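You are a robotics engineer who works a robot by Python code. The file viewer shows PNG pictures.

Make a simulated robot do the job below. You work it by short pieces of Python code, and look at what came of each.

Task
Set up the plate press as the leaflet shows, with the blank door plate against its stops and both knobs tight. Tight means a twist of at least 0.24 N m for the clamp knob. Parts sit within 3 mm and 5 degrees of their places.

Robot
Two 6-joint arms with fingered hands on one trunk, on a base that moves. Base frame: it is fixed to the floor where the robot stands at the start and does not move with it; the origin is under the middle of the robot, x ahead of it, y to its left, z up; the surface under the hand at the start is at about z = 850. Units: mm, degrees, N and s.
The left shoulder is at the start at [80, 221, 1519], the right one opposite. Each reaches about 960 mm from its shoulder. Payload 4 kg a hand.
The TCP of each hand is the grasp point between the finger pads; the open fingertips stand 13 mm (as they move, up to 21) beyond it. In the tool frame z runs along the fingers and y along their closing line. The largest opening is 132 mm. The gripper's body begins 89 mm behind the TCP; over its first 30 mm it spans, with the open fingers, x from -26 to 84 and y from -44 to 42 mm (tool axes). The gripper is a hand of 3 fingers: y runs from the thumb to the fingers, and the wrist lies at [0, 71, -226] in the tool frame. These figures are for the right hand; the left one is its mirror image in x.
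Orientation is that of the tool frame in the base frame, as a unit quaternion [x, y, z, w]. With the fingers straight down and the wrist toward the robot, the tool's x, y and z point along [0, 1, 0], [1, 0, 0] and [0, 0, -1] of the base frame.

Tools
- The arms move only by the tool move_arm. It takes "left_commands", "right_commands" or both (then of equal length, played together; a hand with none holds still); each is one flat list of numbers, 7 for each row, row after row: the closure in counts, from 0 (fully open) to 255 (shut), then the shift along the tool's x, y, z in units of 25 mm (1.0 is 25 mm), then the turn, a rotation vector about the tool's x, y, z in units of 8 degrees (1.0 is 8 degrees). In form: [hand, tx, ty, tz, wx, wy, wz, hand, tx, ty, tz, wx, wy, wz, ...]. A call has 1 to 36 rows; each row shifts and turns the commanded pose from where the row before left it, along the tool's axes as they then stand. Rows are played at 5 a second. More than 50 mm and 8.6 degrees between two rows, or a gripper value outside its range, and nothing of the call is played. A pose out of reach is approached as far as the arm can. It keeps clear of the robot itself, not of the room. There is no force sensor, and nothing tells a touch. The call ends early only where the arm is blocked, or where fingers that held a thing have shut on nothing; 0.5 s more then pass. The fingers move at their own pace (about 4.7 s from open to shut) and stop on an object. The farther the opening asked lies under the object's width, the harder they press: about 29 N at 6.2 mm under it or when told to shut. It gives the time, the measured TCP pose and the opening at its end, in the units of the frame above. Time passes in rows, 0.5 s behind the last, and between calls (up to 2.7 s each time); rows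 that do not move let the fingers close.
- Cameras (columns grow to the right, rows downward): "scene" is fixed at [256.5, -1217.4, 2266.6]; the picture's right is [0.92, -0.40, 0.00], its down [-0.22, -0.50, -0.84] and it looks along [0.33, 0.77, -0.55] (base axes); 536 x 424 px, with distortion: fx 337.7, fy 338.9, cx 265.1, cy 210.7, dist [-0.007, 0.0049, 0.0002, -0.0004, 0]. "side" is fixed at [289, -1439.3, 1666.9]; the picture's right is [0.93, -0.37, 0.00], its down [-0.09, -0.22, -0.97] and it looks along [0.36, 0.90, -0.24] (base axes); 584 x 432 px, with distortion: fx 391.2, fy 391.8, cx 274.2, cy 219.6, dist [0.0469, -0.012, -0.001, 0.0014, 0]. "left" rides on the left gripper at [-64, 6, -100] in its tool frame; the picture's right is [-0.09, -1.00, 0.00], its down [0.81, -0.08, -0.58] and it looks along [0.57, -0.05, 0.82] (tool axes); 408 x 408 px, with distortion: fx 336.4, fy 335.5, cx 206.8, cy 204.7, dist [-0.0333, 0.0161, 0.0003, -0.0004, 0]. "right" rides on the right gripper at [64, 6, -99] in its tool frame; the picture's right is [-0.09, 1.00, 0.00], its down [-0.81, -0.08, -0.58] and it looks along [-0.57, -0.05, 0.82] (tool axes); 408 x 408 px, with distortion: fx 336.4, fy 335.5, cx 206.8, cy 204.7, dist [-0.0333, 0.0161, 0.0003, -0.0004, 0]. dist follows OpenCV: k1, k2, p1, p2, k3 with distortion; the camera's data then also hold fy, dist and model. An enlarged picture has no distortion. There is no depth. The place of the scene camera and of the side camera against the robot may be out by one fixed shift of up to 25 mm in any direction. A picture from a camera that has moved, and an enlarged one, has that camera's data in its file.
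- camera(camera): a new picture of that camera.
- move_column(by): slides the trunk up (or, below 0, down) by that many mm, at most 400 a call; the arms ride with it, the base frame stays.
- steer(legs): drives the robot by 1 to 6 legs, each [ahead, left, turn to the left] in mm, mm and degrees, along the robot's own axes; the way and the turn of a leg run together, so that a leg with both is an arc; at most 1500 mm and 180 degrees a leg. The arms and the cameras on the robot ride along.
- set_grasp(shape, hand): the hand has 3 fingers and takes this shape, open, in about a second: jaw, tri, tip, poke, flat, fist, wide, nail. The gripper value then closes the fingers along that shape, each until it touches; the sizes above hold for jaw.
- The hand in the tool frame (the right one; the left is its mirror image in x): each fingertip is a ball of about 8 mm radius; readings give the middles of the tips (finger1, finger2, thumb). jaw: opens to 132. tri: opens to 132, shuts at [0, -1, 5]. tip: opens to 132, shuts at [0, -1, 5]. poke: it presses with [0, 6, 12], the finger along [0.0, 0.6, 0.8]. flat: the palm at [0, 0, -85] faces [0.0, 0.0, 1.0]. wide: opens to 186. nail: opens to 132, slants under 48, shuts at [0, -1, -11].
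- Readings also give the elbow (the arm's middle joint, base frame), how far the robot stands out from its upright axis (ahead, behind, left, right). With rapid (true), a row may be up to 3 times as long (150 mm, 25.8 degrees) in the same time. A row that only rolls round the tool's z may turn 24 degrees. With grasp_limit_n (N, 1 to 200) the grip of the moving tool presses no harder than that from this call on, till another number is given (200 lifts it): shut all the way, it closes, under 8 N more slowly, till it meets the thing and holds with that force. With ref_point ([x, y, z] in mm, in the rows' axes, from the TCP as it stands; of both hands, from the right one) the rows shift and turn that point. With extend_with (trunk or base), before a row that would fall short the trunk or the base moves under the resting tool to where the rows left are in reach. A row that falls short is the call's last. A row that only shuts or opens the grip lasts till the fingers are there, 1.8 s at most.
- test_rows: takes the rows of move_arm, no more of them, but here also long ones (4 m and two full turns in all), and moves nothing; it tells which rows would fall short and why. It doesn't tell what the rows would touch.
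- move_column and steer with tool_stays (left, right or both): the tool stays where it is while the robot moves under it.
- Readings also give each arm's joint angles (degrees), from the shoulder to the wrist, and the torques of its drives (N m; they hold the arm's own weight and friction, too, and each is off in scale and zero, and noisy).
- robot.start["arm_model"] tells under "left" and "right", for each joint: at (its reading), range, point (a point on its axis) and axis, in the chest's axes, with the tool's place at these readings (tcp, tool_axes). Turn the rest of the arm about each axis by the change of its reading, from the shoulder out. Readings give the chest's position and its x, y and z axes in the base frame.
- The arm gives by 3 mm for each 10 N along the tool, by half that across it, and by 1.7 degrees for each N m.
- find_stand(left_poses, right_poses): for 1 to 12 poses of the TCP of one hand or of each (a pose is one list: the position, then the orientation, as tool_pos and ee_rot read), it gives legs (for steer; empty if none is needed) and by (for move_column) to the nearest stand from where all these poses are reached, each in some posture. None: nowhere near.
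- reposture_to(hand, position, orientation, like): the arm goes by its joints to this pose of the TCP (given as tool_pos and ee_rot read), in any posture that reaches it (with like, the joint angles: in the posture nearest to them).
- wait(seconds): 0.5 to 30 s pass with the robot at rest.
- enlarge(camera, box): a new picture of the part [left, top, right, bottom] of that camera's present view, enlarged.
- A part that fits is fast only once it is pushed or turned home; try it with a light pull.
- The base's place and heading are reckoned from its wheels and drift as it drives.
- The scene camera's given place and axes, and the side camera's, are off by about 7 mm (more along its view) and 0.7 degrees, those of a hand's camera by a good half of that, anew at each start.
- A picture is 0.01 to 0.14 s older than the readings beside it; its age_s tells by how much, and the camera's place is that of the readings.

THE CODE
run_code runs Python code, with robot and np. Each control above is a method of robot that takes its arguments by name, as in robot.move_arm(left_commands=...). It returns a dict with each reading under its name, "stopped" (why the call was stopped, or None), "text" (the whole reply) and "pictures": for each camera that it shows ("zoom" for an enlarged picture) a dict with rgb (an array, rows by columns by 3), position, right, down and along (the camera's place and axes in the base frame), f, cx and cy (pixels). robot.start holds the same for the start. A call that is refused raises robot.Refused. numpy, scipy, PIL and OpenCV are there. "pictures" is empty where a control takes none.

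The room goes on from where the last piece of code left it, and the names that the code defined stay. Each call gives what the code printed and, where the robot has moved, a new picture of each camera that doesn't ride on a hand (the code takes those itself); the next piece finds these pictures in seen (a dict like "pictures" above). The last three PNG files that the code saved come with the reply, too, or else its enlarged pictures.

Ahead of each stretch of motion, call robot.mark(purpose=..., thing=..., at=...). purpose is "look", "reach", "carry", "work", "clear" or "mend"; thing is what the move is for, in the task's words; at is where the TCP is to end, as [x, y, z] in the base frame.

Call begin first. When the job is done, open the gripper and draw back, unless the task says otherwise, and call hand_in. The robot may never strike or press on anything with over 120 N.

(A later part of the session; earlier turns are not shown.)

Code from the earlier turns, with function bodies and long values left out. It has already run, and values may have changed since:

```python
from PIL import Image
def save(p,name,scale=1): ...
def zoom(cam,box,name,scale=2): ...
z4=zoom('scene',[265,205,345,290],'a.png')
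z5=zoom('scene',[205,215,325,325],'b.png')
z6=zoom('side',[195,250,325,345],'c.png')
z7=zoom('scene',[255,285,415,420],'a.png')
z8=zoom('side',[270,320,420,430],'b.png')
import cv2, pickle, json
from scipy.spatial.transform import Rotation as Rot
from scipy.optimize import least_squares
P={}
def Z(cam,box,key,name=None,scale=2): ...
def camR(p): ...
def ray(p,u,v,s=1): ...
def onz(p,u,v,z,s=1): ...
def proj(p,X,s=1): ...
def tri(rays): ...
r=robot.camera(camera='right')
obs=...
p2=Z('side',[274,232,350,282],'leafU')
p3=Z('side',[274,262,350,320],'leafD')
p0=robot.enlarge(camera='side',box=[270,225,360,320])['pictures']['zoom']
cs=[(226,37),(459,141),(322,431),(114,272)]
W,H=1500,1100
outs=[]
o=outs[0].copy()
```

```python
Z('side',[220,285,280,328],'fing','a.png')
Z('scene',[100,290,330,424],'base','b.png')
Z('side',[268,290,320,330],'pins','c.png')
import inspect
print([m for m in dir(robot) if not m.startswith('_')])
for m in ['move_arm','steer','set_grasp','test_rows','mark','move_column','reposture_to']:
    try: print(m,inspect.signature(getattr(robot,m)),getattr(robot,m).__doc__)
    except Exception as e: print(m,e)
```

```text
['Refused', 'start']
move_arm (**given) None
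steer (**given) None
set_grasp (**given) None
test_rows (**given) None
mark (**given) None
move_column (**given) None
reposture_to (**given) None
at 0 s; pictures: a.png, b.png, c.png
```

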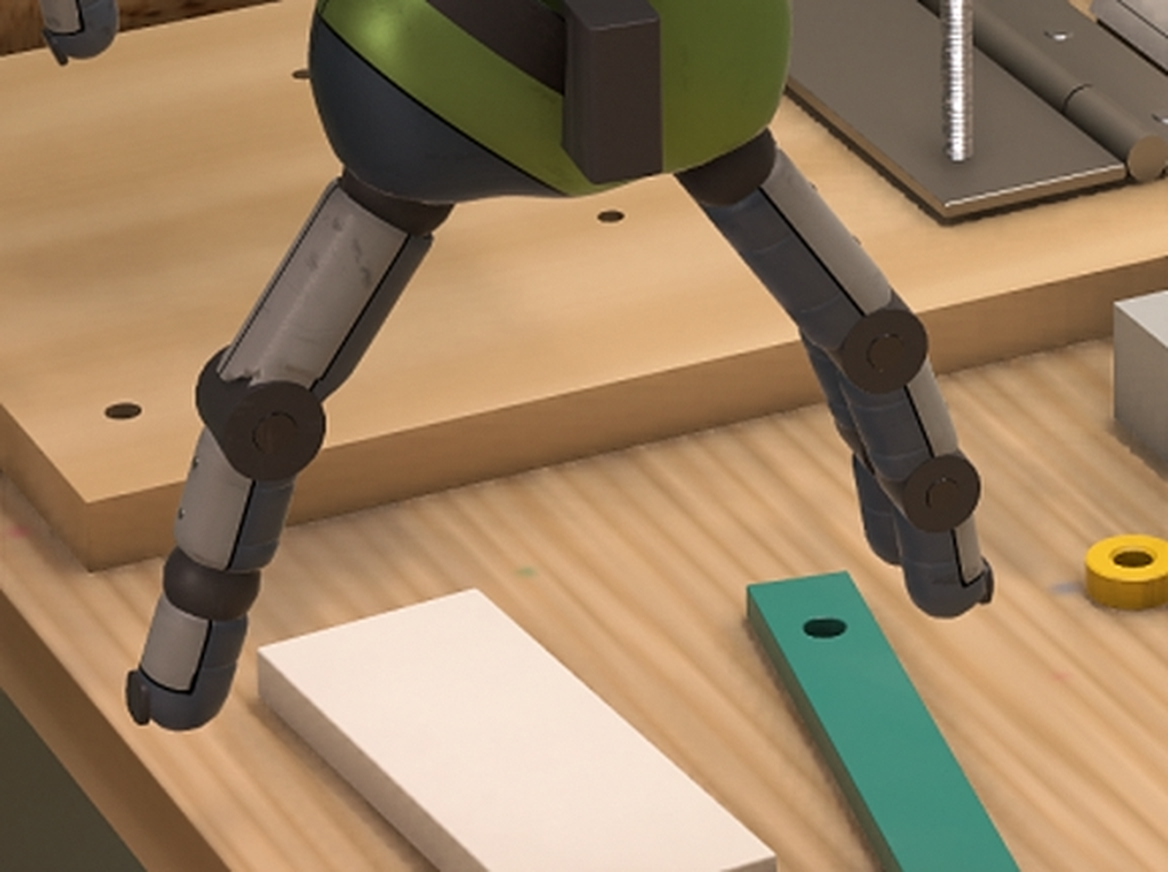

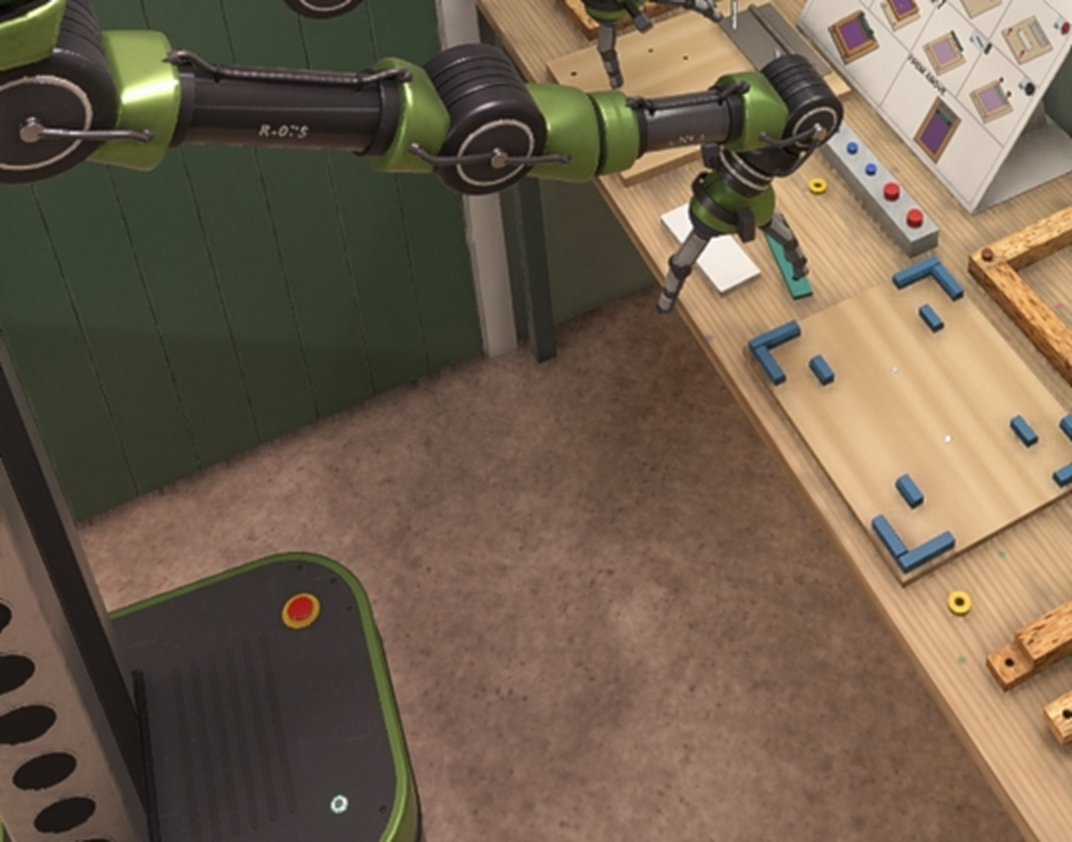

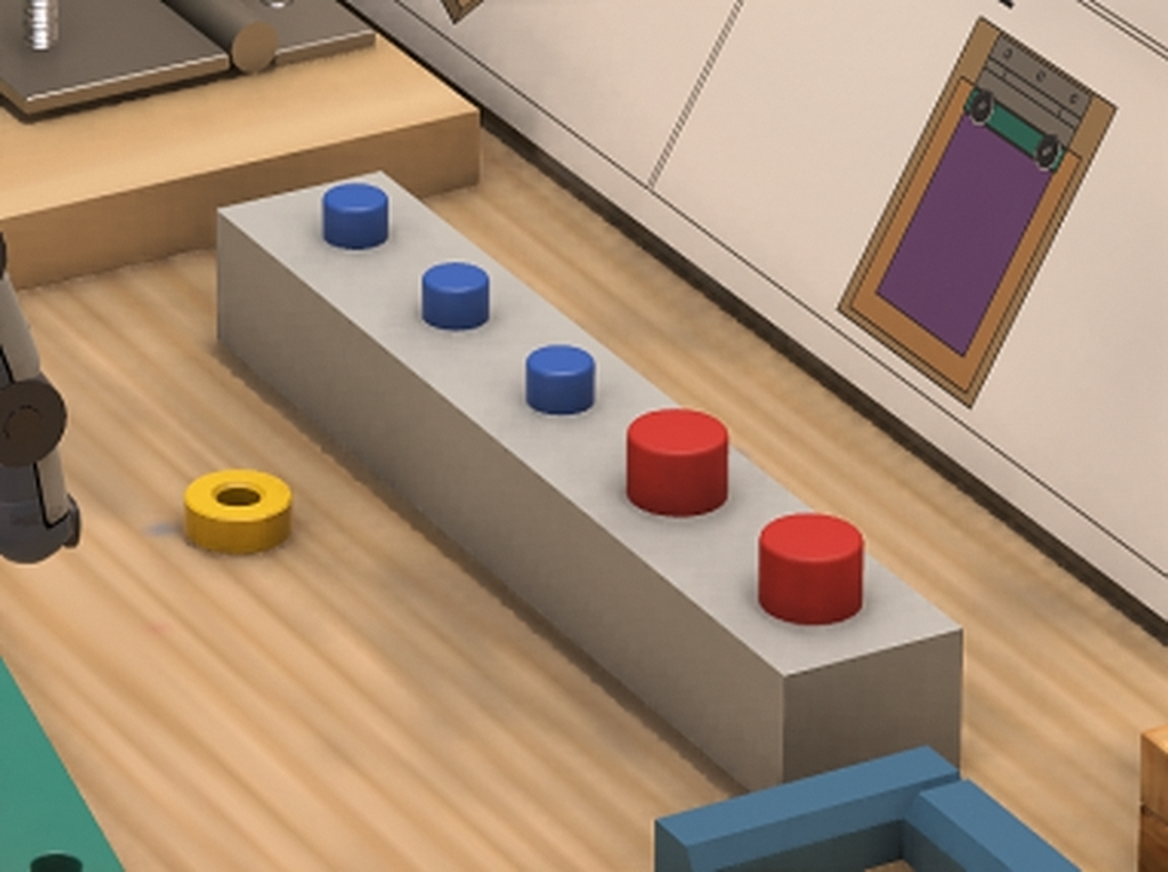

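```python
AM=robot.start['arm_model']; S=dict(robot.start)
JI=[0,1,3,4,5,6]
def rotm(ax,deg):
    ax=np.array(ax,float); n=np.linalg.norm(ax); ax=ax/n; a=np.radians(deg)
    K=np.array([[0,-ax[2],ax[1]],[ax[2],0,-ax[0]],[-ax[1],ax[0],0]])
    return np.eye(3)+np.sin(a)*K+(1-np.cos(a))*K@K
def fk(h,q,full=False):
    m=AM[h]; R=np.eye(3); t=np.zeros(3); pts=[];axs=[]
    for i,qq in zip(JI,q):
        p=np.array(m['point'][i]); pts.append(R@p+t); axs.append(R@np.array(m['axis'][i]))
        Ri=rotm(m['axis'][i],qq-m['at'][i]); t=t+R@(p-Ri@p); R=R@Ri
    T=np.array(m['tool_axes']).T
    if full: return R@np.array(m['tcp'])+t,R@T,np.array(pts),np.array(axs)
    return R@np.array(m['tcp'])+t,R@T
LIM=np.array([AM['left']['range'][i] for i in JI])
def jac(h,q):
    p,R,pts,axs=fk(h,q,True)
    return np.vstack([np.cross(axs,p-pts).T,axs.T]),p,R
def ik(h,p,R,q0,it=40):
    q=np.array(q0,float)
    for _ in range(it):
        J,pc,Rc=jac(h,q)
        e=np.r_[p-pc,200*Rot.from_matrix(R@Rc.T).as_rotvec()]; J=J.copy(); J[3:]*=200
        if np.linalg.norm(e)<0.05: break
        dq=np.degrees(J.T@np.linalg.solve(J@J.T+25*np.eye(6),e)); m=np.abs(dq).max()
        q+=dq*min(1,20/m)
    return q,np.linalg.norm(e)
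def Rdown(psi):
    a=np.radians(psi); return np.array([[-np.sin(a),np.cos(a),0],[np.cos(a),np.sin(a),0],[0,0,-1.]]).T
def margin(q): return np.min(np.minimum(q-LIM[:,0],LIM[:,1]-q))
def chest_of(bx,by,hd,z):
    Rc=rotm([0,0,1],hd)@np.array(robot.start['chest axes']).T
    return np.array([bx,by,0])+rotm([0,0,1],hd)@np.array([6.3,0,0])+[0,0,z],Rc
def yawscan(h,X,stand,step=15,verbose=False):
    c,Rc=chest_of(*stand); ok=[]
    for sg in (1,-1):
        q=np.array([0,45,40,0,-100,0.])
        for psi in np.arange(0,226,step)*sg:
            qq,e=ik(h,Rc.T@(np.array(X)-c),Rc.T@Rdown(psi),q)
            if e<1: q=qq
            if verbose: print(psi,qq,round(e,1))
            if e<1 and margin(qq)>3 and qq[2]>12: ok.append(psi)
    ok=sorted(set(ok)); seg=[]
    for a in ok:
        if seg and a-seg[-1][1]==step: seg[-1][1]=int(a)
        else: seg.append([int(a),int(a)])
    return seg
T={'b1':('right',[915,100,900]),'r2':('right',[935,-85,900]),'hB1':('right',[745,320,885]),'hRL':('right',[640,320,885]),'plate':('right',[700,-20,865]),
'stR':('right',[890,225,940]),'stLr':('right',[875,340,940]),'sp2':('right',[760,-516,865]),'k2':('right',[990,-520,875]),'k1':('left',[1020,410,875]),'stL':('left',[875,340,940]),'fr':('left',[790,450,870])}
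for stand in ([200,150,0,1519],[300,60,0,1400],[300,60,0,1519],[300,200,0,1519]):
    print(stand)
    for k,(h,X) in T.items(): print('  ',k,yawscan(h,X,stand))
for k,uv,z in [('basefront',(385,700),250),('basecorner',(320,555),250),('leg',(547,362),0),('wall',(300,440),0),('wall2',(80,520),0),('edge',(1030,835),850),('edge2',(485,20),850)]:
    print(k,onz(P['base'],*uv,z,2))
```

```text
[200, 150, 0, 1519]
   b1 [[-150, -135], [165, 180]]
   r2 [[-165, -150], [150, 165]]
   hB1 [[-120, -75], [150, 210]]
   hRL [[-120, 15], [75, 75]]
   plate [[-165, -45], [60, 180]]
   stR [[-135, -120], [165, 195]]
   stLr []
   sp2 []
   k2 []
   k1 []
   stL [[-165, -75], [75, 165]]
   fr [[-150, -15], [30, 180]]
[300, 60, 0, 1400]
   b1 [[-135, -45], [90, 195]]
   r2 [[-150, -75], [90, 165]]
   hB1 [[-105, 15], [90, 90]]
   hRL [[-105, -15], [135, 225]]
   plate [[-135, -75], [120, 195]]
   stR [[-120, -30], [105, 195]]
   stLr [[-120, -75], [165, 210]]
   sp2 [[-210, -120], [30, 120]]
   k2 [[-195, -180], [120, 135]]
   k1 [[-150, -90], [105, 180]]
   stL [[-150, -90], [105, 165]]
   fr [[-135, -75], [120, 180]]
[300, 60, 0, 1519]
   b1 [[-135, -60], [120, 195]]
   r2 [[-45, -45], [75, 180]]
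   hB1 [[-120, -60], [165, 225]]
   hRL [[-105, 0]]
   plate [[-135, -45], [90, 195]]
   stR [[-135, -75], [150, 195]]
   stLr []
   sp2 [[-75, -75], [0, 120]]
   k2 []
   k1 [[-150, -150], [180, 180]]
   stL [[-150, -60], [75, 165]]
   fr [[-150, -30], [75, 195]]
[300, 200, 0, 1519]
   b1 [[-150, -30], [60, 180]]
   r2 [[-165, -60], [45, 45]]
   hB1 [[-120, 0], [90, 210]]
   hRL [[-120, -15], [120, 225]]
   plate [[-165, -75], [75, 165]]
   stR [[-135, -15], [60, 195]]
   stLr [[-135, -45], [120, 195]]
   sp2 [[90, 120]]
   k2 []
   k1 [[-165, -150], [150, 165]]
   stL [[-180, -75], [60, 150]]
   fr [[-165, -60], [60, 165]]
basefront [237.3 -24.5 250. ]
basecorner [196.6 211.6 250. ]
leg [619.4 600.9   0. ]
wall [195.3 612.1   0. ]
wall2 [-150.5  601.5    0. ]
edge [ 715.8 -707.3  850. ]
edge2 [572.2 518.7 850. ]
at 0 s; pictures: none, as the robot has not moved
```

```python
for stand in ([350,170,0,1585],[380,170,7,1585],[400,120,7,1585],[400,120,7,1450],[400,170,7,1400]):
    print(stand)
    for k,(h,X) in T.items(): print('  ',k,yawscan(h,X,stand))
```

```text
[350, 170, 0, 1585]
   b1 [[-150, -45], [75, 180]]
   r2 [[-165, -60], [45, 165]]
   hB1 [[-120, 0]]
   hRL [[-105, 225]]
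   plate [[-165, -30], [45, 180]]
   stR [[-15, -15], [90, 195]]
   stLr [[-120, -60], [150, 210]]
   sp2 [[90, 120]]
   k2 []
   k1 [[-165, -150], [150, 165]]
   stL [[-165, -60], [45, 165]]
   fr [[-165, -15], [45, 180]]
[380, 170, 7, 1585]
   b1 [[-150, 180]]
   r2 [[-165, 165]]
   hB1 [[-105, 225]]
   hRL [[-105, 30], [105, 225]]
   plate [[-165, -30], [45, 180]]
   stR [[-135, -15], [75, 195]]
   stLr [[-120, -15], [105, 210]]
   sp2 [[60, 105]]
   k2 []
   k1 [[-165, -150], [150, 165]]
   stL [[-180, -60], [45, 165]]
   fr [[-165, -30], [45, 180]]
[400, 120, 7, 1585]
   b1 [[-135, 195]]
   r2 [[-165, -30], [30, 165]]
   hB1 [[-105, 45]]
   hRL [[-90, 225]]
   plate [[-150, -15], [60, 195]]
   stR [[-120, 15], [60, 210]]
   stLr [[-120, -30], [135, 210]]
   sp2 [[-225, -135], [15, 105]]
   k2 []
   k1 [[-165, -120], [135, 180]]
   stL [[-165, -60], [60, 165]]
   fr [[-150, -15], [45, 180]]
[400, 120, 7, 1450]
   b1 [[-135, -60], [105, 195]]
   r2 [[-165, -90], [90, 165]]
   hB1 [[-105, -15], [135, 225]]
   hRL [[-90, -15], [150, 225]]
   plate [[-150, -75], [105, 180]]
   stR [[-120, -45], [135, 195]]
   stLr [[-120, -30], [120, 210]]
   sp2 [[-225, -135], [15, 105]]
   k2 [[-210, -150], [75, 120]]
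   k1 [[-165, -30], [45, 165]]
   stL [[-165, -90], [90, 165]]
   fr [[-150, -75], [105, 180]]
[400, 170, 7, 1400]
   b1 [[-150, -75], [120, 180]]
   r2 [[-165, -105], [90, 150]]
   hB1 [[-105, -45], [150, 225]]
   hRL [[-90, -30], [165, 225]]
   plate [[-165, -90], [105, 165]]
   stR [[-120, -75], [135, 195]]
   stLr [[-120, -45], [135, 210]]
   sp2 [[-225, -135], [15, 105]]
   k2 [[-210, -165], [75, 120]]
   k1 [[-165, -75], [75, 165]]
   stL [[-165, -120], [105, 150]]
   fr [[-150, -90], [105, 180]]
at 0 s; pictures: none, as the robot has not moved
```

```python
Z('side',[0,40,300,432],'tr','a.png')
Z('left',[0,0,204,250],'l0a','b.png')
Z('left',[80,200,408,408],'l0b','c.png')
```

```text
at 0 s; pictures: a.png, b.png, c.png
```

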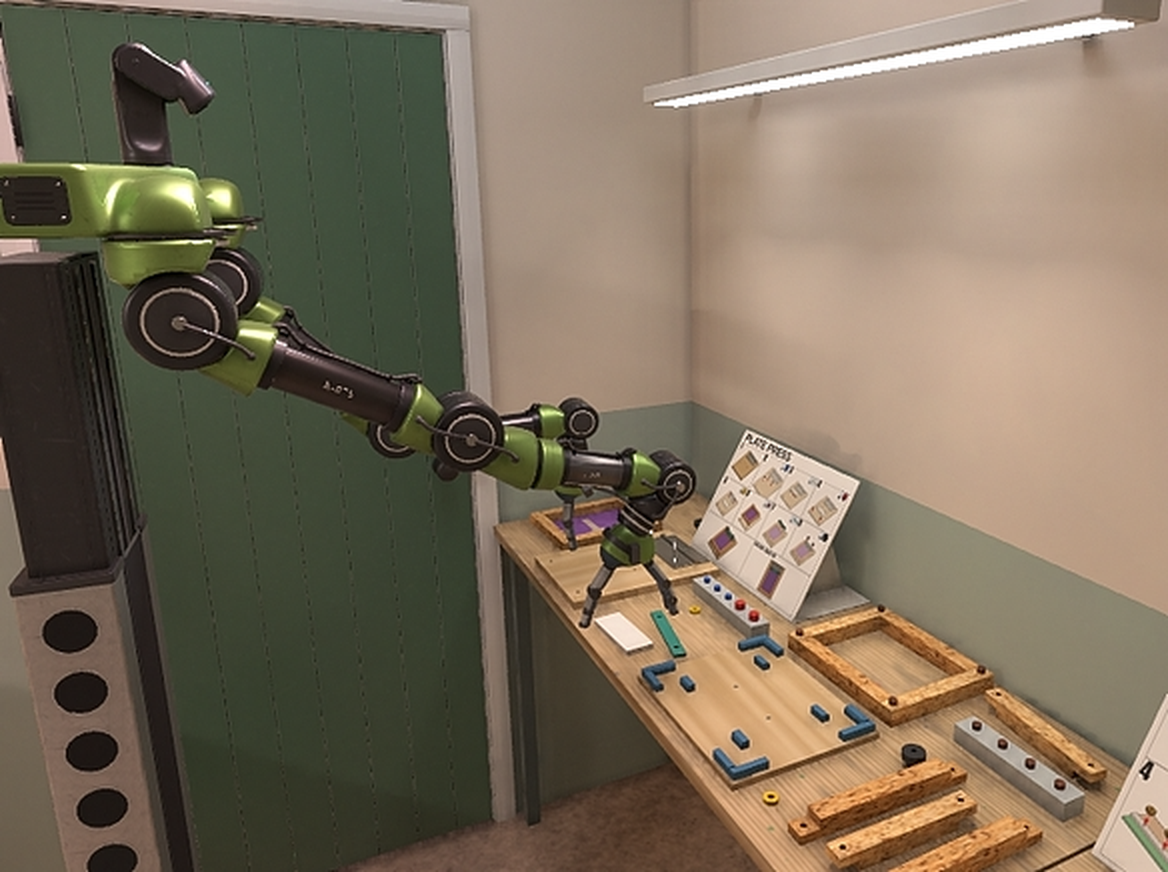

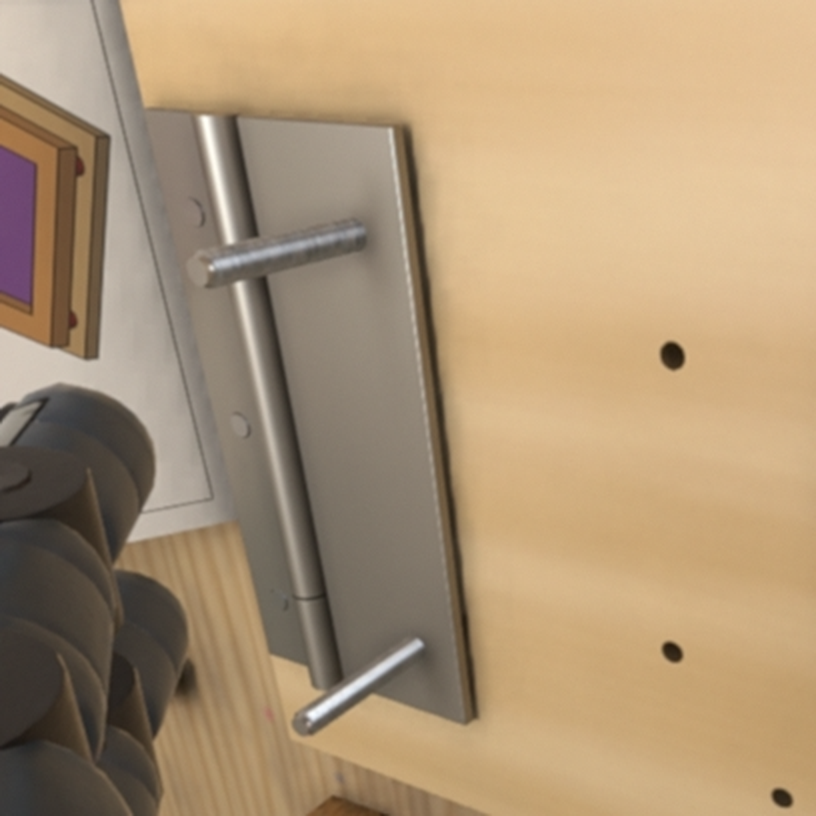

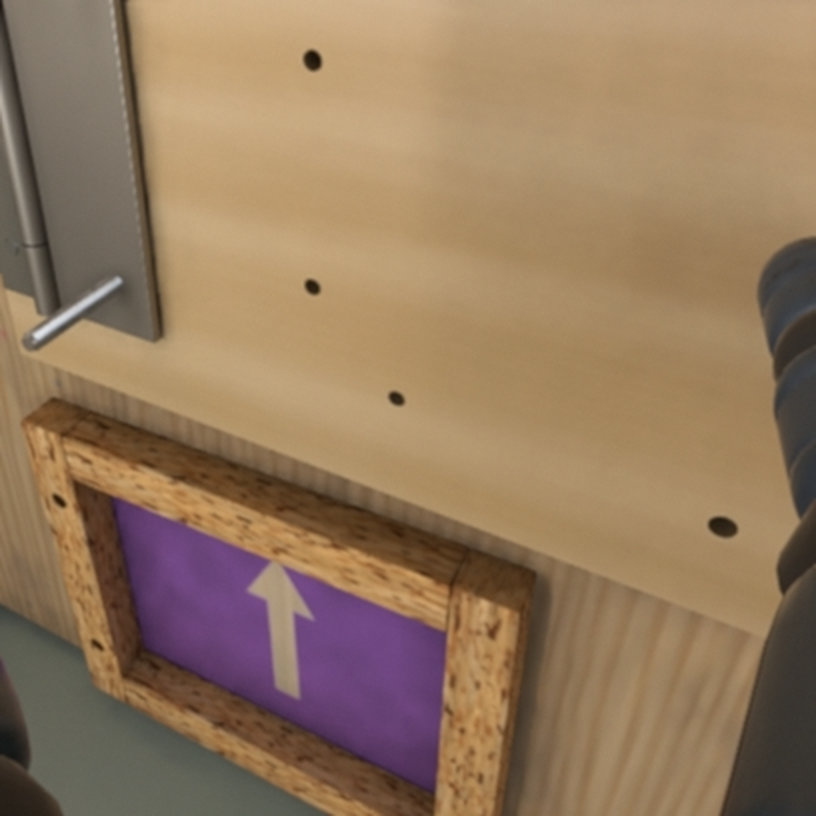

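```python
def wrap(a): return (np.array(a)+180)%360-180
def ik_any(h,p,R):
    sh=np.array(AM[h]['point'][1]); az=np.degrees(np.arctan2(p[1]-sh[1],p[0]-sh[0]))
    sg=1 if h=='left' else -1
    psi=np.degrees(np.arctan2(R[1,1],R[0,1])); rel=wrap(psi-az)
    for q0 in ([sg*az,30,35,0,-80,sg*rel],[sg*az,10,60,0,-50,sg*rel*0.7],[sg*az,30,35,sg*rel*.4,-40,sg*rel*.5],[sg*az,30,35,-sg*rel*.4,-40,sg*rel*.5]):
        q,e=ik(h,p,R,q0,60); q=wrap(q)
        if e<1 and q[4]<0 and q[2]>0: return q
    return None
def yawscan(h,X,stand,step=15,verbose=False):
    c,Rc=chest_of(*stand); s=''
    for psi in np.arange(-180,181,step):
        q=ik_any(h,Rc.T@(np.array(X)-c),Rc.T@Rdown(psi))
        if verbose: print(psi,q)
        if q is None: ch=' '
        elif q[2]<12: ch='.'
        elif margin(q)<3: ch=str(JI[np.argmin(np.minimum(q-LIM[:,0],LIM[:,1]-q))]+1)
        elif q[4]>-15: ch='s'
        else: ch='#'
        s+=ch+('|' if psi in(-90,0,90) else '')
    return s
for stand in ([350,170,0,1585],[380,200,7,1585],[350,200,7,1540]):
    print(stand)
    for k,(h,X) in T.items(): print('  %6s'%k,yawscan(h,X,stand))
# bundle adjustment
def corr(p,c):
    q=dict(p); R=camR(p); R2=R@Rot.from_rotvec(np.radians(c[3:])).as_matrix()
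    q['position']=np.array(p['position'])+R@c[:3]; q['right'],q['down'],q['along']=R2.T; return q
obs.update({'cFL':[('sc1',30,487),('si1',156,413)],'cFR':[('sc1',255,818),('si1',382,675)],'cBL':[('sc1',641,272),('si1',924,258),('l0a',293,738)],'cBR':[('sc1',906,566),('pins',480,110)],
'frFR':[('sc1',154,393),('si1',319,335),('l0b',531,573)],'frBR':[('sc1',609,215),('si1',892,208),('l0b',23,421)],'frBL':[('sc1',398,8),('si1',620,67),('l0b',93,687)],
'jigc':[('z7',279,526),('z8',197,573)],'hgR':[('si1',954,476),('l0a',396,127)],'pink':[('sc1',687,269),('si1',984,274),('l0a',270,714)],
'pl1':[('sc2',91,397),('z6',345,610)],'pl2':[('sc2',265,611),('z6',476,744)],'pl3':[('sc2',377,554),('z6',581,712)],'g2':[('z7',410,493),('z8',438,542),('r0',694,741)],
'leafL':[('sc1',752,373),('si1',1052,347)],'frFL':[('si1',128,162),('z5',130,152)]})
planes={'table':['spot','gspot','pink','g2'],'board':['hRL','hB1','hB2','hB3','hRR','cFL','cFR','cBL','cBR'],'frame':['fhR','fhL','frFR','frBR','frBL','frFL'],'blue':['b1','b2','b3'],'red':['r1','r2'],'sp':['sp1','sp2'],'k':['k1','k2'],'bar':['barh1','barh2'],'st':['stL_top','stR_top'],'sb':['stL_bot','stR_bot','hgR'],'pl':['pl1','pl2','pl3']}
cams=['scene','side','left','right']; names=list(obs)
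X0=np.array([onz(P[obs[k][0][0]],*obs[k][0][1:],865,2) for k in names])
def res(x):
    C={c:x[6*i:6*i+6] for i,c in enumerate(cams)}; X=x[24:].reshape(-1,3); r=[]
    PP={k:corr(p,C[p['cam']]) for k,p in P.items()}
    for k,Xk in zip(names,X):
        for a,u,v in obs[k]: r+=list((proj(PP[a],Xk,2)[0]-[u,v])/1.5)
    for c in cams: r+=list(C[c][:3]/(15 if c in cams[:2] else 3))+list(C[c][3:]/(0.5 if c in cams[:2] else 0.3))
    for pl,ks in planes.items():
        z=np.array([X[names.index(k),2] for k in ks]); r+=list((z-z.mean())/0.3)
        if pl=='table': r.append((z.mean()-850)/3)
    return np.array(r)
sol=least_squares(res,np.r_[np.zeros(24),X0.ravel()],loss='soft_l1')
C0={c:sol.x[6*i:6*i+6] for i,c in enumerate(cams)}; W0=dict(zip(names,sol.x[24:].reshape(-1,3)))
print(C0,np.sqrt(np.mean(sol.fun**2)),np.abs(sol.fun).max())
for k in names: print(k,W0[k])
```

```text
[350, 170, 0, 1585]
      b1 #7#####|###   |    ##|######
      r2 7######|##    |  ####|#####7
     hB1 ###7###|######|     #|######
     hRL ####7##|######|######|######
   plate #######|####66|66####|######
     stR ##7####|##### |     #|######
    stLr ###7###|##    |      |   ###
     sp2        |      |     #|##### 
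      k2        |      |      |      
      k1 7##    |      |      |   ##7
     stL 7######|##6666|66####|#####7
      fr #######|#####6|66####|######
[380, 200, 7, 1585]
      b1 #7#####|######|6#####|######
      r2 #######|######|######|####7#
     hB1 #######|######|##6###|######
     hRL ####7##|######|#66666|######
   plate 7######|###666|66####|#####7
     stR ##7####|#####6|6666##|######
    stLr ###7###|######|#   ##|######
     sp2        |      |    ##|#7##  
      k2        |      |      |      
      k1 7##    |      |      |   ##7
     stL #######|##6666|66####|####7#
      fr 7######|####66|6#####|#####7
[350, 200, 7, 1540]
      b1 #7#####|###666|666###|######
      r2 #######|##6666|6#####|####7#
     hB1 ###7###|######|666666|######
     hRL ####7##|######|666666|6#####
   plate 7######|##6666|666###|#####7
     stR ##7####|####66|66666#|######
    stLr ###7###|######|######|######
     sp2 #      |      |   ###|#7####
      k2        |      |      |      
      k1 7###   |      |      |  ###7
     stL #######|#66666|666###|####7#
      fr 7######|##6666|666###|#####7
{'scene': array([-13.3,   9.4,  -9.4,   0.2,   0.2,  -0.1]), 'side': array([-15.9,   6.9,   2.9,   0.3,  -0.4,   0.2]), 'left': array([-4.6, -1. , -8.3,  0.1, -0. , -0. ]), 'right': array([-0.9, -3.4, -0.5,  0.1,  0. , -0.7])} 3.4342889529374627 36.66798648681712
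hRL [641.4 343.1 865. ]
hB1 [752.2 346.7 864.9]
hB2 [790.1 313.7 864.9]
hB3 [798.7 234.  865. ]
hRR [659.5 174.4 864.9]
stL_top [873.5 341.6 919.4]
stL_bot [874. 343. 870.]
stR_top [885.9 222.6 919.3]
stR_bot [886.4 225.  870.1]
sp1 [858.4  37.  854.7]
sp2 [ 751.3 -508.3  854.7]
fhR [919.5 498.7 873.4]
fhL [902.  617.2 873.4]
barh1 [781.4  28.6 856.5]
barh2 [771.4 -89.7 856.5]
b1 [907.9  94.7 885.4]
b2 [912.5  53.  885.4]
b3 [917.1  10.8 885.4]
r1 [922.2 -34.8 890.1]
r2 [927.5 -83.8 890.1]
k2 [ 975.5 -514.6  870.9]
k1 [1028.9  424.   870.9]
spot [ 650.8 -123.   848.1]
gspot [ 727.7 -555.8  848. ]
cFL [614.1 378.1 864.9]
cFR [640.5 132.6 864.9]
cBL [940.7 414.2 864.9]
cBR [967.4 166.5 865. ]
frFR [684.9 406.4 873.4]
frBR [939.9 452.4 873.3]
frBL [906.1 666.3 873.4]
jigc [ 714.  -466.3  853.4]
hgR [872.9 197.6 870.1]
pink [971.6 427.3 848.1]
pl1 [661.2  60.5 858.3]
pl2 [684.3 -75.2 858.3]
pl3 [736.8 -65.9 858.3]
g2 [ 814.6 -479.6  848.4]
leafL [965.1 333.1 853.5]
frFL [653.1 622.7 873.4]
at 0 s; pictures: none, as the robot has not moved
```

```python
PP={k:corr(p,C0[p['cam']]) for k,p in P.items()}
for k in names:
    print(k,[(a,np.round(proj(PP[a],W0[k],2)[0]-[u,v],1).tolist()) for a,u,v in obs[k]])
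for k in ['sc1','si1','l0','l0a','l0b','z6','z5','sc2']:
    print(k,{a:(np.round(b,4).tolist() if isinstance(b,np.ndarray) else b) for a,b in P[k].items() if a!='rgb'})
```

```text
hRL [('sc1', [-0.6, -0.2]), ('si1', [-0.2, 0.0]), ('l0', [-0.4, -0.8])]
hB1 [('sc1', [-0.4, -0.6]), ('si1', [0.9, 0.3]), ('l0', [0.7, -0.0])]
hB2 [('sc1', [0.4, -0.5]), ('l0', [0.6, -0.1])]
hB3 [('si1', [0.3, 0.4]), ('l0', [0.2, 0.3])]
hRR [('si1', [0.0, -0.0])]
stL_top [('sc1', [0.6, 0.5]), ('l0', [0.2, 0.6])]
stL_bot [('sc1', [-0.6, -1.8]), ('l0', [0.2, -1.7])]
stR_top [('sc1', [-0.4, -3.1]), ('si1', [0.4, -0.2]), ('l0', [0.9, -0.9])]
stR_bot [('si1', [-0.4, 0.3]), ('l0', [-0.6, 0.0])]
sp1 [('sc2', [0.3, -0.1]), ('si1', [-0.2, 0.2])]
sp2 [('z7', [-0.2, -0.5]), ('z8', [0.4, 0.1]), ('r0', [-0.6, 0.1])]
fhR [('sc1', [-0.0, 0.0]), ('l0', [-0.1, 0.0])]
fhL [('sc1', [1.0, 0.2]), ('l0', [0.9, 1.0])]
barh1 [('si1', [-0.0, -0.0])]
barh2 [('sc2', [0.4, -0.1]), ('z6', [-0.5, 0.1])]
b1 [('z6', [-0.0, -0.0])]
b2 [('sc2', [0.3, -0.0]), ('z6', [-0.3, 0.0])]
b3 [('sc2', [-0.4, 0.1]), ('z6', [0.5, -0.0])]
r1 [('sc2', [-0.1, -0.0]), ('z6', [0.1, 0.0])]
r2 [('sc2', [0.4, -0.0]), ('z6', [-0.4, 0.0])]
k2 [('z7', [-0.2, 0.0]), ('z8', [0.1, -0.0])]
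k1 [('sc1', [-0.0, 0.0])]
spot [('sc2', [0.3, -0.1]), ('z6', [-0.1, -0.4]), ('r0', [-0.2, 0.2])]
gspot [('z7', [0.0, 0.3]), ('z8', [0.3, -1.0]), ('r0', [-0.8, 1.1])]
cFL [('sc1', [-0.2, 0.6]), ('si1', [0.2, -0.8])]
cFR [('sc1', [0.7, 0.9]), ('si1', [-0.5, -1.6])]
cBL [('sc1', [-0.5, 0.2]), ('si1', [0.6, -0.4]), ('l0a', [0.2, -0.1])]
cBR [('sc1', [1.1, -0.6]), ('pins', [-0.4, 0.4])]
frFR [('sc1', [0.2, 6.2]), ('si1', [0.1, 2.0]), ('l0b', [-1.3, 29.8])]
frBR [('sc1', [0.0, 1.3]), ('si1', [-0.9, -1.0]), ('l0b', [-3.1, 0.1])]
frBL [('sc1', [-1.5, 0.7]), ('si1', [42.2, -11.3]), ('l0b', [3.7, -0.3])]
jigc [('z7', [-0.9, 0.1]), ('z8', [0.4, -0.1])]
hgR [('si1', [-0.5, 1.4]), ('l0a', [-0.6, 0.2])]
pink [('sc1', [-0.5, -0.3]), ('si1', [-0.2, -0.2]), ('l0a', [-0.4, -0.5])]
pl1 [('sc2', [0.6, -1.1]), ('z6', [-0.7, 6.8])]
pl2 [('sc2', [-0.3, 0.5]), ('z6', [0.4, -0.8])]
pl3 [('sc2', [-0.2, 0.4]), ('z6', [0.2, -0.7])]
g2 [('z7', [-1.1, 1.4]), ('z8', [-0.2, 1.4]), ('r0', [16.6, -55.0])]
leafL [('sc1', [0.1, -0.0]), ('si1', [-0.0, 0.0])]
frFL [('si1', [-0.3, 1.5]), ('z5', [0.7, -4.3])]
sc1 {'position': [256.5, -1217.4, 2266.6], 'right': [0.9176, -0.3975, 0.0], 'down': [-0.2167, -0.5002, -0.8384], 'along': [0.3333, 0.7693, -0.5451], 'f': 2262.1, 'cx': 335.6, 'cy': -75.2, 'age_s': 0.095, 'cam': 'scene'}
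si1 {'position': [289.0, -1439.3, 1666.9], 'right': [0.9303, -0.3667, 0.0], 'down': [-0.0881, -0.2234, -0.9707], 'along': [0.356, 0.9031, -0.2401], 'f': 2541.8, 'cx': 513.8, 'cy': -247.2, 'age_s': 0.088, 'cam': 'side'}
l0 {'position': [686.4, 156.0, 1075.7], 'right': [-0.875, -0.0934, -0.4752], 'down': [-0.3421, 0.8137, 0.47], 'along': [0.3428, 0.5738, -0.7438], 'f': 336.4, 'cx': 206.8, 'cy': 204.7, 'fy': 335.5, 'dist': [-0.0333, 0.0161, 0.0003, -0.0004, 0.0], 'model': 'radial', 'age_s': 0.044, 'cam': 'left'}
l0a {'position': [686.4, 156.0, 1075.7], 'right': [-0.875, -0.0934, -0.4752], 'down': [-0.3421, 0.8137, 0.47], 'along': [0.3428, 0.5738, -0.7438], 'f': 539.1, 'cx': 337.3, 'cy': 334.3, 'age_s': 0.044, 'cam': 'left'}
l0b {'position': [686.4, 156.0, 1075.7], 'right': [-0.875, -0.0934, -0.4752], 'down': [-0.3421, 0.8137, 0.47], 'along': [0.3428, 0.5738, -0.7438], 'f': 412.3, 'cx': 157.1, 'cy': 149.9, 'age_s': 0.044, 'cam': 'left'}
z6 {'position': [289.0, -1439.3, 1666.9], 'right': [0.9303, -0.3667, 0.0], 'down': [-0.0881, -0.2234, -0.9707], 'along': [0.356, 0.9031, -0.2401], 'f': 1759.5, 'cx': 355.7, 'cy': -130.7, 'age_s': 0.088, 'cam': 'side'}
z5 {'position': [256.5, -1217.4, 2266.6], 'right': [0.9176, -0.3975, 0.0], 'down': [-0.2167, -0.5002, -0.8384], 'along': [0.3333, 0.7693, -0.5451], 'f': 1296.7, 'cx': 268.2, 'cy': -16.7, 'age_s': 0.095, 'cam': 'scene'}
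sc2 {'position': [256.5, -1217.4, 2266.6], 'right': [0.9176, -0.3975, 0.0], 'down': [-0.2167, -0.5002, -0.8384], 'along': [0.3333, 0.7693, -0.5451], 'f': 2260.9, 'cx': 201.4, 'cy': -342.1, 'age_s': 0.095, 'cam': 'scene'}
at 0 s; pictures: none, as the robot has not moved
```

```python
for k,a,uv,z in [('tabBL','z5',(568,12),848),('tabFL','si1',(0,212),848),('leg','base',(547,362),0),('wall','base',(300,440),0),('wall2','base',(80,520),0),('doorframe','base',(500,356),0),('leafR','sc2',(987,390),850)]:
    print(k,onz(PP[a],*uv,z,2))
z4['cam']='scene'; p0['cam']='side'
print('leaf top',tri([ray(corr(z4,C0['scene']),405,55,2),ray(corr(p0,C0['side']),226,37)]),tri([ray(corr(z4,C0['scene']),829,415,2),ray(corr(p0,C0['side']),459,141)]))
LOG=[]
def upd(r):
    for k,v in r.items():
        if k not in('pictures','text'): S[k]=v
    LOG.append({k:v for k,v in r.items() if k!='pictures'})
    if r.get('stopped'): print('STOPPED:',r['stopped'])
    return r
def pose(h): return np.array(S[h+'_tool_pos'],float),Rot.from_quat(S[h+'_ee_rot']).as_matrix()
def cnt(w): return float(np.clip(255*(1-w/132),0,255))
G={'left':0.,'right':0.}
def path(p0,R0,wps,v=35,w=7.5,rnd=25,ease=True,nmin=1):
    # wps: list of (pos,R or None); corners rounded; eased speed
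    ps=[np.array(p0,float)];Rs=[R0]
    for p,R in wps: ps.append(np.array(p,float)); Rs.append(Rs[-1] if R is None else R)
    n=len(ps)-1
    rv=[Rot.from_matrix(Rs[i].T@Rs[i+1]).as_rotvec() for i in range(n)]
    Ls=[np.linalg.norm(ps[i+1]-ps[i]) for i in range(n)]
    vs=v if hasattr(v,'__len__') else [v]*n
    D=np.array([max(Ls[i]/vs[i],np.degrees(np.linalg.norm(rv[i]))/w,1e-6) for i in range(n)]); Tt=np.r_[0,np.cumsum(D)]
    def lin(t):
        i=min(max(np.searchsorted(Tt,t,side='right')-1,0),n-1); f=(t-Tt[i])/D[i]
        return ps[i]+f*(ps[i+1]-ps[i]),Rs[i]@Rot.from_rotvec(rv[i]*f).as_matrix()
    def at(t):
        p,R=lin(t)
        for i in range(1,n):
            a=D[i-1]*min(0.45,rnd/max(Ls[i-1],1e-6)); b=D[i]*min(0.45,rnd/max(Ls[i],1e-6))
            if Tt[i]-a<t<Tt[i]+b:
                x=t-Tt[i]+a   # time runs as a quadratic bezier too
                A=b-a; s=x/(2*a) if abs(A)<1e-9 else (-a+np.sqrt(a*a+A*x))/A
                p=(1-s)**2*lin(Tt[i]-a)[0]+2*s*(1-s)*ps[i]+s*s*lin(Tt[i]+b)[0]
        return p,R
    tot=Tt[-1]
    if ease and tot>1.5:
        ra=min(2.0,tot); N=max(int(np.ceil(tot+ra)),nmin); u=np.linspace(0,N,50*N+1)
        sp=np.minimum(1,np.minimum(u,N-u)/ra); c=np.cumsum(sp); c=(c-c[0])/(c[-1]-c[0]); ts=c[50::50]*tot
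    else:
        N=max(int(np.ceil(tot-1e-6)),nmin); ts=np.linspace(0,tot,N+1)[1:]
    return [at(t) for t in ts]
def torows(p0,R0,poses,g):
    rows=[];p,R=p0,R0
    for i,(pn,Rn) in enumerate(poses):
        gi=g[i] if hasattr(g,'__len__') else g
        rows.append([float(gi),*(R.T@(pn-p)/25),*(np.degrees(Rot.from_matrix(R.T@Rn).as_rotvec())/8)]); p,R=pn,Rn
    return rows
def flat(rows): return [float(round(x,5)) for r in rows for x in r]
def simq(h,poses,dz=0):
    c=np.array(S['chest position'])+[0,0,dz];Rc=np.array(S['chest axes']).T
    q=np.array(S[h+'_joint angles'])[JI]; out=[]
    for p,R in poses:
        q,e=ik(h,Rc.T@(p-c),Rc.T@R,q); out.append(np.r_[q,e,margin(q)])
    return np.array(out)
STAND=(365,190,6)
Rb=rotm([0,0,1],STAND[2]); tb=np.array([STAND[0],STAND[1],0.])
RLpark=Rdown(-138)@rotm([0,1,0],22); pLpark=np.array([655,475,950.])
print(RLpark[:,2])
pl,Rl=pose('left');pr,Rr=pose('right'); up=np.array([0,0,66.])
PL=path(pl+up,Rl,[([560,240,1030],Rot.from_matrix(Rl).as_matrix()@Rot.from_rotvec(0.45*Rot.from_matrix(Rl.T@Rb.T@RLpark).as_rotvec()).as_matrix()),(Rb.T@(pLpark-tb),Rb.T@RLpark)],rnd=100)
PR=path(pr+up,Rr,[(Rb.T@(np.array([860,190,1010.])-tb),Rb.T@Rdown(-100))])
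print(simq('left',PL,66));print(simq('right',PR,66)); print(PL[-1][0],PR[-1][0])
```

```text
tabBL [1116.3  701.6  848. ]
tabFL [602.4 652.1 848. ]
leg [616.3 602.    0. ]
wall [191.7 612.7   0. ]
wall2 [-154.2  601.6    0. ]
doorframe [544.  647.3   0. ]
leafR [1011.5  -78.8  850. ]
leaf top (array([1112.3,  351.4, 1109.9]), [np.float64(1.1898544028292952), np.float64(1.1898544028291718)]) (array([1156.2,  -65.2, 1112.4]), [np.float64(0.6543336304139629), np.float64(0.6543336304135082)])
[ 0.3 -0.3 -0.9]
[[  -0.    36.3   56.4   -1.  -104.    -1.8    0.    11. ]
 [  -0.1   32.7   62.1   -3.8 -105.3   -7.4    0.     9.7]
 [  -0.2   28.3   68.9   -7.3 -106.1  -14.9    0.     8.9]
 [  -0.2   24.1   74.9  -10.7 -106.   -22.4    0.     9. ]
 [  -0.2   20.    80.3  -13.7 -105.   -30.     0.    10. ]
 [  -0.    16.1   85.4  -16.5 -103.4  -37.5    0.    11.6]
 [   0.1   12.2   90.   -18.7 -101.   -44.7    0.    14. ]
 [   0.4    8.2   94.2  -20.6  -98.   -51.8    0.    17. ]
 [   0.8    4.3   98.1  -21.9  -94.3  -58.7    0.    20.7]
 [   1.3    0.3  101.6  -22.8  -90.1  -65.4    0.    24.9]
 [   2.    -3.8  104.7  -23.2  -85.4  -72.     0.    29.6]
 [   2.8   -7.8  107.4  -23.2  -80.2  -78.6    0.    34.8]
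 [   3.9  -11.8  109.7  -22.7  -74.5  -85.4    0.    37.3]
 [   5.2  -15.8  111.5  -21.6  -68.4  -92.5    0.    35.5]
 [   6.9  -19.6  113.   -19.8  -62.2 -100.3    0.    34. ]
 [   9.   -23.3  114.1  -17.1  -55.8 -109.1    0.    32.9]
 [  11.6  -26.8  114.9  -12.9  -49.5 -119.5    0.    32.1]
 [  14.9  -29.9  115.3   -6.6  -43.8 -132.3    0.    31.7]
 [  19.1  -32.8  115.3    2.5  -39.1 -148.6    0.    23.4]
 [  23.   -34.8  115.2   11.5  -36.9 -163.4    0.     8.6]
 [  24.4  -35.4  115.1   14.7  -36.6 -168.7    0.     3.3]]
[[  -5.    58.9   12.1    4.7 -110.8    6.8    0.1    4.2]
 [  -4.9   66.1   -4.1    7.9 -101.4   10.8    0.    -6.1]
 [  -4.9   69.8  -13.3   12.3  -94.9   15.9    0.   -15.3]
 [  -5.    72.5  -20.4   16.6  -89.1   20.4    0.   -22.4]
 [  -5.1   74.7  -26.7   20.9  -83.6   24.3    0.   -28.7]
 [  -5.2   76.5  -32.3   25.4  -78.    27.6    0.   -34.3]
 [  -5.4   78.1  -37.6   30.1  -72.4   30.4    0.   -39.6]
 [  -5.8   79.4  -42.5   35.1  -66.9   32.5    0.   -44.5]
 [  -6.2   80.6  -47.1   40.6  -61.5   33.9    0.   -49.1]
 [  -6.8   81.5  -51.5   46.8  -56.2   34.5    0.   -53.5]
 [  -7.5   82.2  -55.6   53.9  -51.2   34.2    0.   -57.6]
 [  -8.5   82.8  -59.5   62.   -46.6   32.8    0.   -61.5]
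 [  -9.6   83.1  -63.1   71.4  -42.6   30.3    0.   -65.1]
 [ -11.    83.3  -66.4   82.2  -39.2   26.6    0.   -68.4]
 [ -12.6   83.3  -69.4   94.4  -36.8   21.9    0.   -71.4]
 [ -14.    83.2  -71.5  104.1  -35.7   17.9    0.   -73.5]
 [ -14.5   83.2  -72.1  107.3  -35.5   16.6    0.   -74.1]]
[318.2 253.1 950. ] [ 492.3  -51.7 1010. ]
at 0 s; pictures: none, as the robot has not moved
```

```python
def ik(h,p,R,q0,it=40):
    q=np.array(q0,float)
    for _ in range(it):
        q[2]=max(q[2],16)
        J,pc,Rc=jac(h,q)
        e=np.r_[p-pc,200*Rot.from_matrix(R@Rc.T).as_rotvec()]; J=J.copy(); J[3:]*=200
        if np.linalg.norm(e)<0.05: break
        dq=np.degrees(J.T@np.linalg.solve(J@J.T+25*np.eye(6),e)); m=np.abs(dq).max()
        q+=dq*min(1,20/m)
    return q,np.linalg.norm(e)
def yawof(R): return np.degrees(np.arctan2(R[1,1],R[0,1]))
def show(h):
    p,R=pose(h); print(h,'t',S['time'],'p',p,'yaw %.1f'%yawof(R),'lean',np.round(np.degrees(R[:2,2]),2).tolist(),'w',S[h+'_gripper_width'],'tips',S[h+'_fingertips'],'\n   q',S[h+'_joint angles'],'tq',S[h+'_joint torques'],'chest',S['chest position'])
def play(left=None,right=None,gl=None,gr=None,**kw):
    n=max(len(left or []),len(right or [])); a={}
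    for h,ps,g in(('left',left,gl),('right',right,gr)):
        if ps is None: continue
        g=G[h] if g is None else g
        ps=list(ps)+[ps[-1]]*(n-len(ps))
        if hasattr(g,'__len__'): g=list(g)+[g[-1]]*(n-len(g))
        rows=torows(*pose(h),ps,g); a[h+'_commands']=flat(rows); G[h]=rows[-1][0]
    r=upd(robot.move_arm(**a,**kw))
    for h,ps in(('left',left),('right',right)):
        if ps is not None: show(h)
    return r
RLpark=Rdown(-132)@rotm([0,1,0],22); pLpark=np.array([650,470,950.])
robot.mark(purpose='reach',thing='blue stop pin',at=[860,190,1010])
r=upd(robot.move_column(by=66)); print(r['text'])
r=upd(robot.set_grasp(shape='tri',hand='right')); show('right')
pl,Rl=pose('left');pr,Rr=pose('right')
PL=path(pl,Rl,[([560,240,1030],Rl@Rot.from_rotvec(0.45*Rot.from_matrix(Rl.T@Rb.T@RLpark).as_rotvec()).as_matrix()),(Rb.T@(pLpark-tb),Rb.T@RLpark)],rnd=100)
PR=path(pr,Rr,[(Rb.T@(np.array([860,190,1010.])-tb),Rb.T@Rdown(-100))],nmin=len(PL))
r=robot.test_rows(left_commands=flat(torows(pl,Rl,PL,0)),right_commands=flat(torows(pr,Rr,PR,0))); print(r['text'])
```

```text
time: 1.3
left_tool_pos: [727.8, 221.0, 1053.0]
left_ee_rot: [0.686, 0.685, 0.174, 0.175]
left_gripper_width: 131.8
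left_shape: jaw
left_fingertips: [[-11.5, 73.8, 4.7], [11.9, 74.3, 4.8], [0.2, -75.0, 3.7]]
left_joint angles: [0.0, 36.7, 0.0, 56.5, 0.0, -104.5, 0.0]
left_joint torques: [-0.95, 14.5, -0.3, 7.44, 0.03, 0.02, 0.03]
left_elbow: [337.2, 220.7, 1305.7]
right_tool_pos: [661.2, -165.0, 1049.5]
right_ee_rot: [0.707, 0.707, -0.001, -0.002]
right_gripper_width: 131.9
right_shape: jaw
right_fingertips: [[11.7, 74.2, 5.4], [-11.3, 73.7, 5.2], [-0.1, -74.8, 3.9]]
right_joint angles: [-4.9, 54.9, 0.0, 20.8, 3.5, -115.5, 5.3]
right_joint torques: [2.63, 34.37, 0.66, 7.64, 0.27, -0.85, 0.13]
right_elbow: [404.8, -192.9, 1402.6]
trunk travel left (down, up): [-837.0, 3.0]
robot x, y, heading: [0.1, -0.5, -0.1]
stands out: [807.0, 290.0, 293.0, 298.0]
chest position: [5.7, -0.0, 1583.9]
chest axes: [[1.0, 0.0, -0.0036], [0.0, 1.0, -0.0002], [0.0036, 0.0002, 1.0]]
right t 2.2 p [ 661.4 -166.3 1050.8] yaw 0.0 lean [-0.24, 0.08] w 131.9 tips [[11.7, 74.2, 5.4], [-11.3, 73.7, 5.2], [-0.1, -74.8, 3.9]] 
   q [-4.9, 55.2, 0.0, 20.3, 3.5, -115.4, 5.2] tq [2.25, 34.25, -0.23, 7.07, 0.27, -0.89, 0.12] chest [6.2, -0.0, 1583.7]
left hand would fall short: row 19, 20 (row 19: the arm would meet the robot's body; short by 15.0 mm and 4.0 degrees; no clear posture reaches the last pose from here; it does with the base 71.0 mm ahead and 71.0 to the left; it does with the tool turned by [9.0, -10.0, 6.0] degrees about the base axes; with extend_with the robot looks for a place from which the rows are in reach)
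right hand would fall short: row 2, 3, 4, 5, 6, 7, 8, 9, 10, 11, 12, 13, 14, 15, 16, 17, 18, 19 (row 2: joint 5 at its end (1 is at the shoulder); short by 9.0 mm and 4.0 degrees; another posture of the arm reaches the last pose; with extend_with the robot looks for a place from which the rows are in reach)
left fingertips at the last pose, as now bent (base frame): [[250.0, 205.0, 941.0], [265.0, 189.0, 950.0], [368.0, 297.0, 947.0]]
right fingertips at the last pose, as now bent (base frame): [[480.0, -126.0, 1007.0], [457.0, -119.0, 1007.0], [510.0, 21.0, 1008.0]]
at 2 s; pictures: scene, side
```

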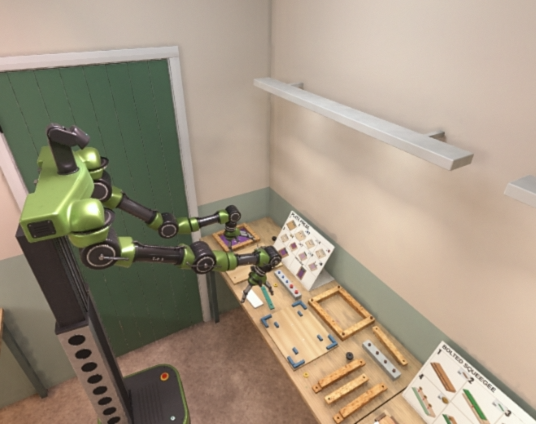

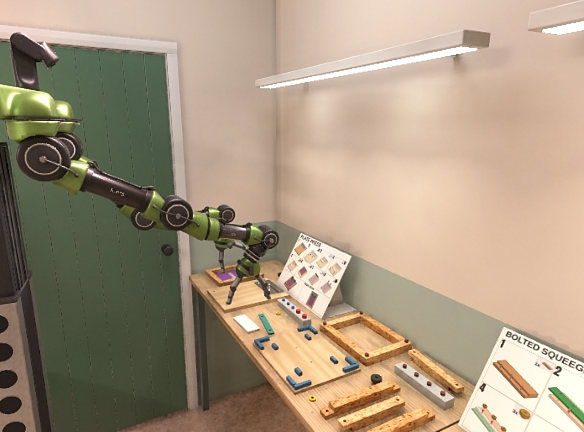

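```python
ps=dict(robot.start['pictures']['scene']); pd=dict(seen['side'])
print(tri([ray(corr(ps,C0['scene']),181,222),ray(corr(pd,C0['side']),168,250)]))
for y in (560,600,640):
    o,d=ray(corr(pd,C0['side']),168,250); print(o+d*(y-o[1])/d[1])
for h in('left','right'):
    p=robot.camera(camera=h)['pictures'][h]
    print(h,p['position'],P[h[0]+'0']['position'],np.round(p['along'],4).tolist(),np.round(P[h[0]+'0']['along'],4).tolist())
    pp,R=pose(h); print(R.T@(p['position']-pp), np.round(R.T@camR(p),4).tolist())
    pp=np.array(robot.start[h+'_tool_pos']);R=Rot.from_quat(robot.start[h+'_ee_rot']).as_matrix(); p=P[h[0]+'0']; print(R.T@(p['position']-pp), np.round(R.T@camR(p),4).tolist())
    Rc=np.array(robot.start['chest axes']).T; Rt=Rc@np.array(AM[h]['tool_axes']).T; pt=Rc@np.array(AM[h]['tcp'])+robot.start['chest position']; print('model',pt,Rt.T@(p['position']-pt), np.round(Rt.T@camR(p),4).tolist())
Z('side',[140,220,220,280],'door','a.png')
```

```text
(array([ 465.7,  660.2, 1003.6]), [np.float64(1.480722783777816), np.float64(1.4807227837777124)])
[ 457.9  560.  1035. ]
[ 461.6  600.  1022.5]
[ 465.3  640.  1010. ]
left [ 687.1  156.7 1142.5] [ 686.4  156.  1075.7] [0.3428, 0.5729, -0.7445] [0.3428, 0.5738, -0.7438]
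[-64.4   6.4 -97.8] [[-0.0948, 0.8132, 0.5742], [-0.9955, -0.0769, -0.0555], [-0.001, -0.5769, 0.8168]]
[-64.9   5.6 -97.9] [[-0.0937, 0.8144, 0.5726], [-0.9956, -0.0758, -0.0551], [-0.0014, -0.5753, 0.818]]
model [724.9 220.7 991.3] [-64.7   6.9 -92.4] [[-0.0931, 0.8137, 0.5738], [-0.9956, -0.0732, -0.0579], [-0.0051, -0.5767, 0.817]]
right [ 668.8 -101.1 1150. ] [ 668.9 -101.5 1084.7] [-0.0569, -0.572, -0.8183] [-0.0549, -0.5735, -0.8173]
[ 65.3   7.  -99.1] [[-0.0923, -0.8142, -0.5731], [0.9957, -0.0753, -0.0534], [0.0003, -0.5756, 0.8177]]
[ 62.7   7.3 -99.1] [[-0.0925, -0.8131, -0.5747], [0.9957, -0.0752, -0.0538], [0.0005, -0.5772, 0.8166]]
model [ 658.6 -165.5  988.6] [ 64.   10.5 -96.1] [[-0.0925, -0.814, -0.5735], [0.9957, -0.0732, -0.0566], [0.0041, -0.5762, 0.8173]]
at 2 s; pictures: a.png
```

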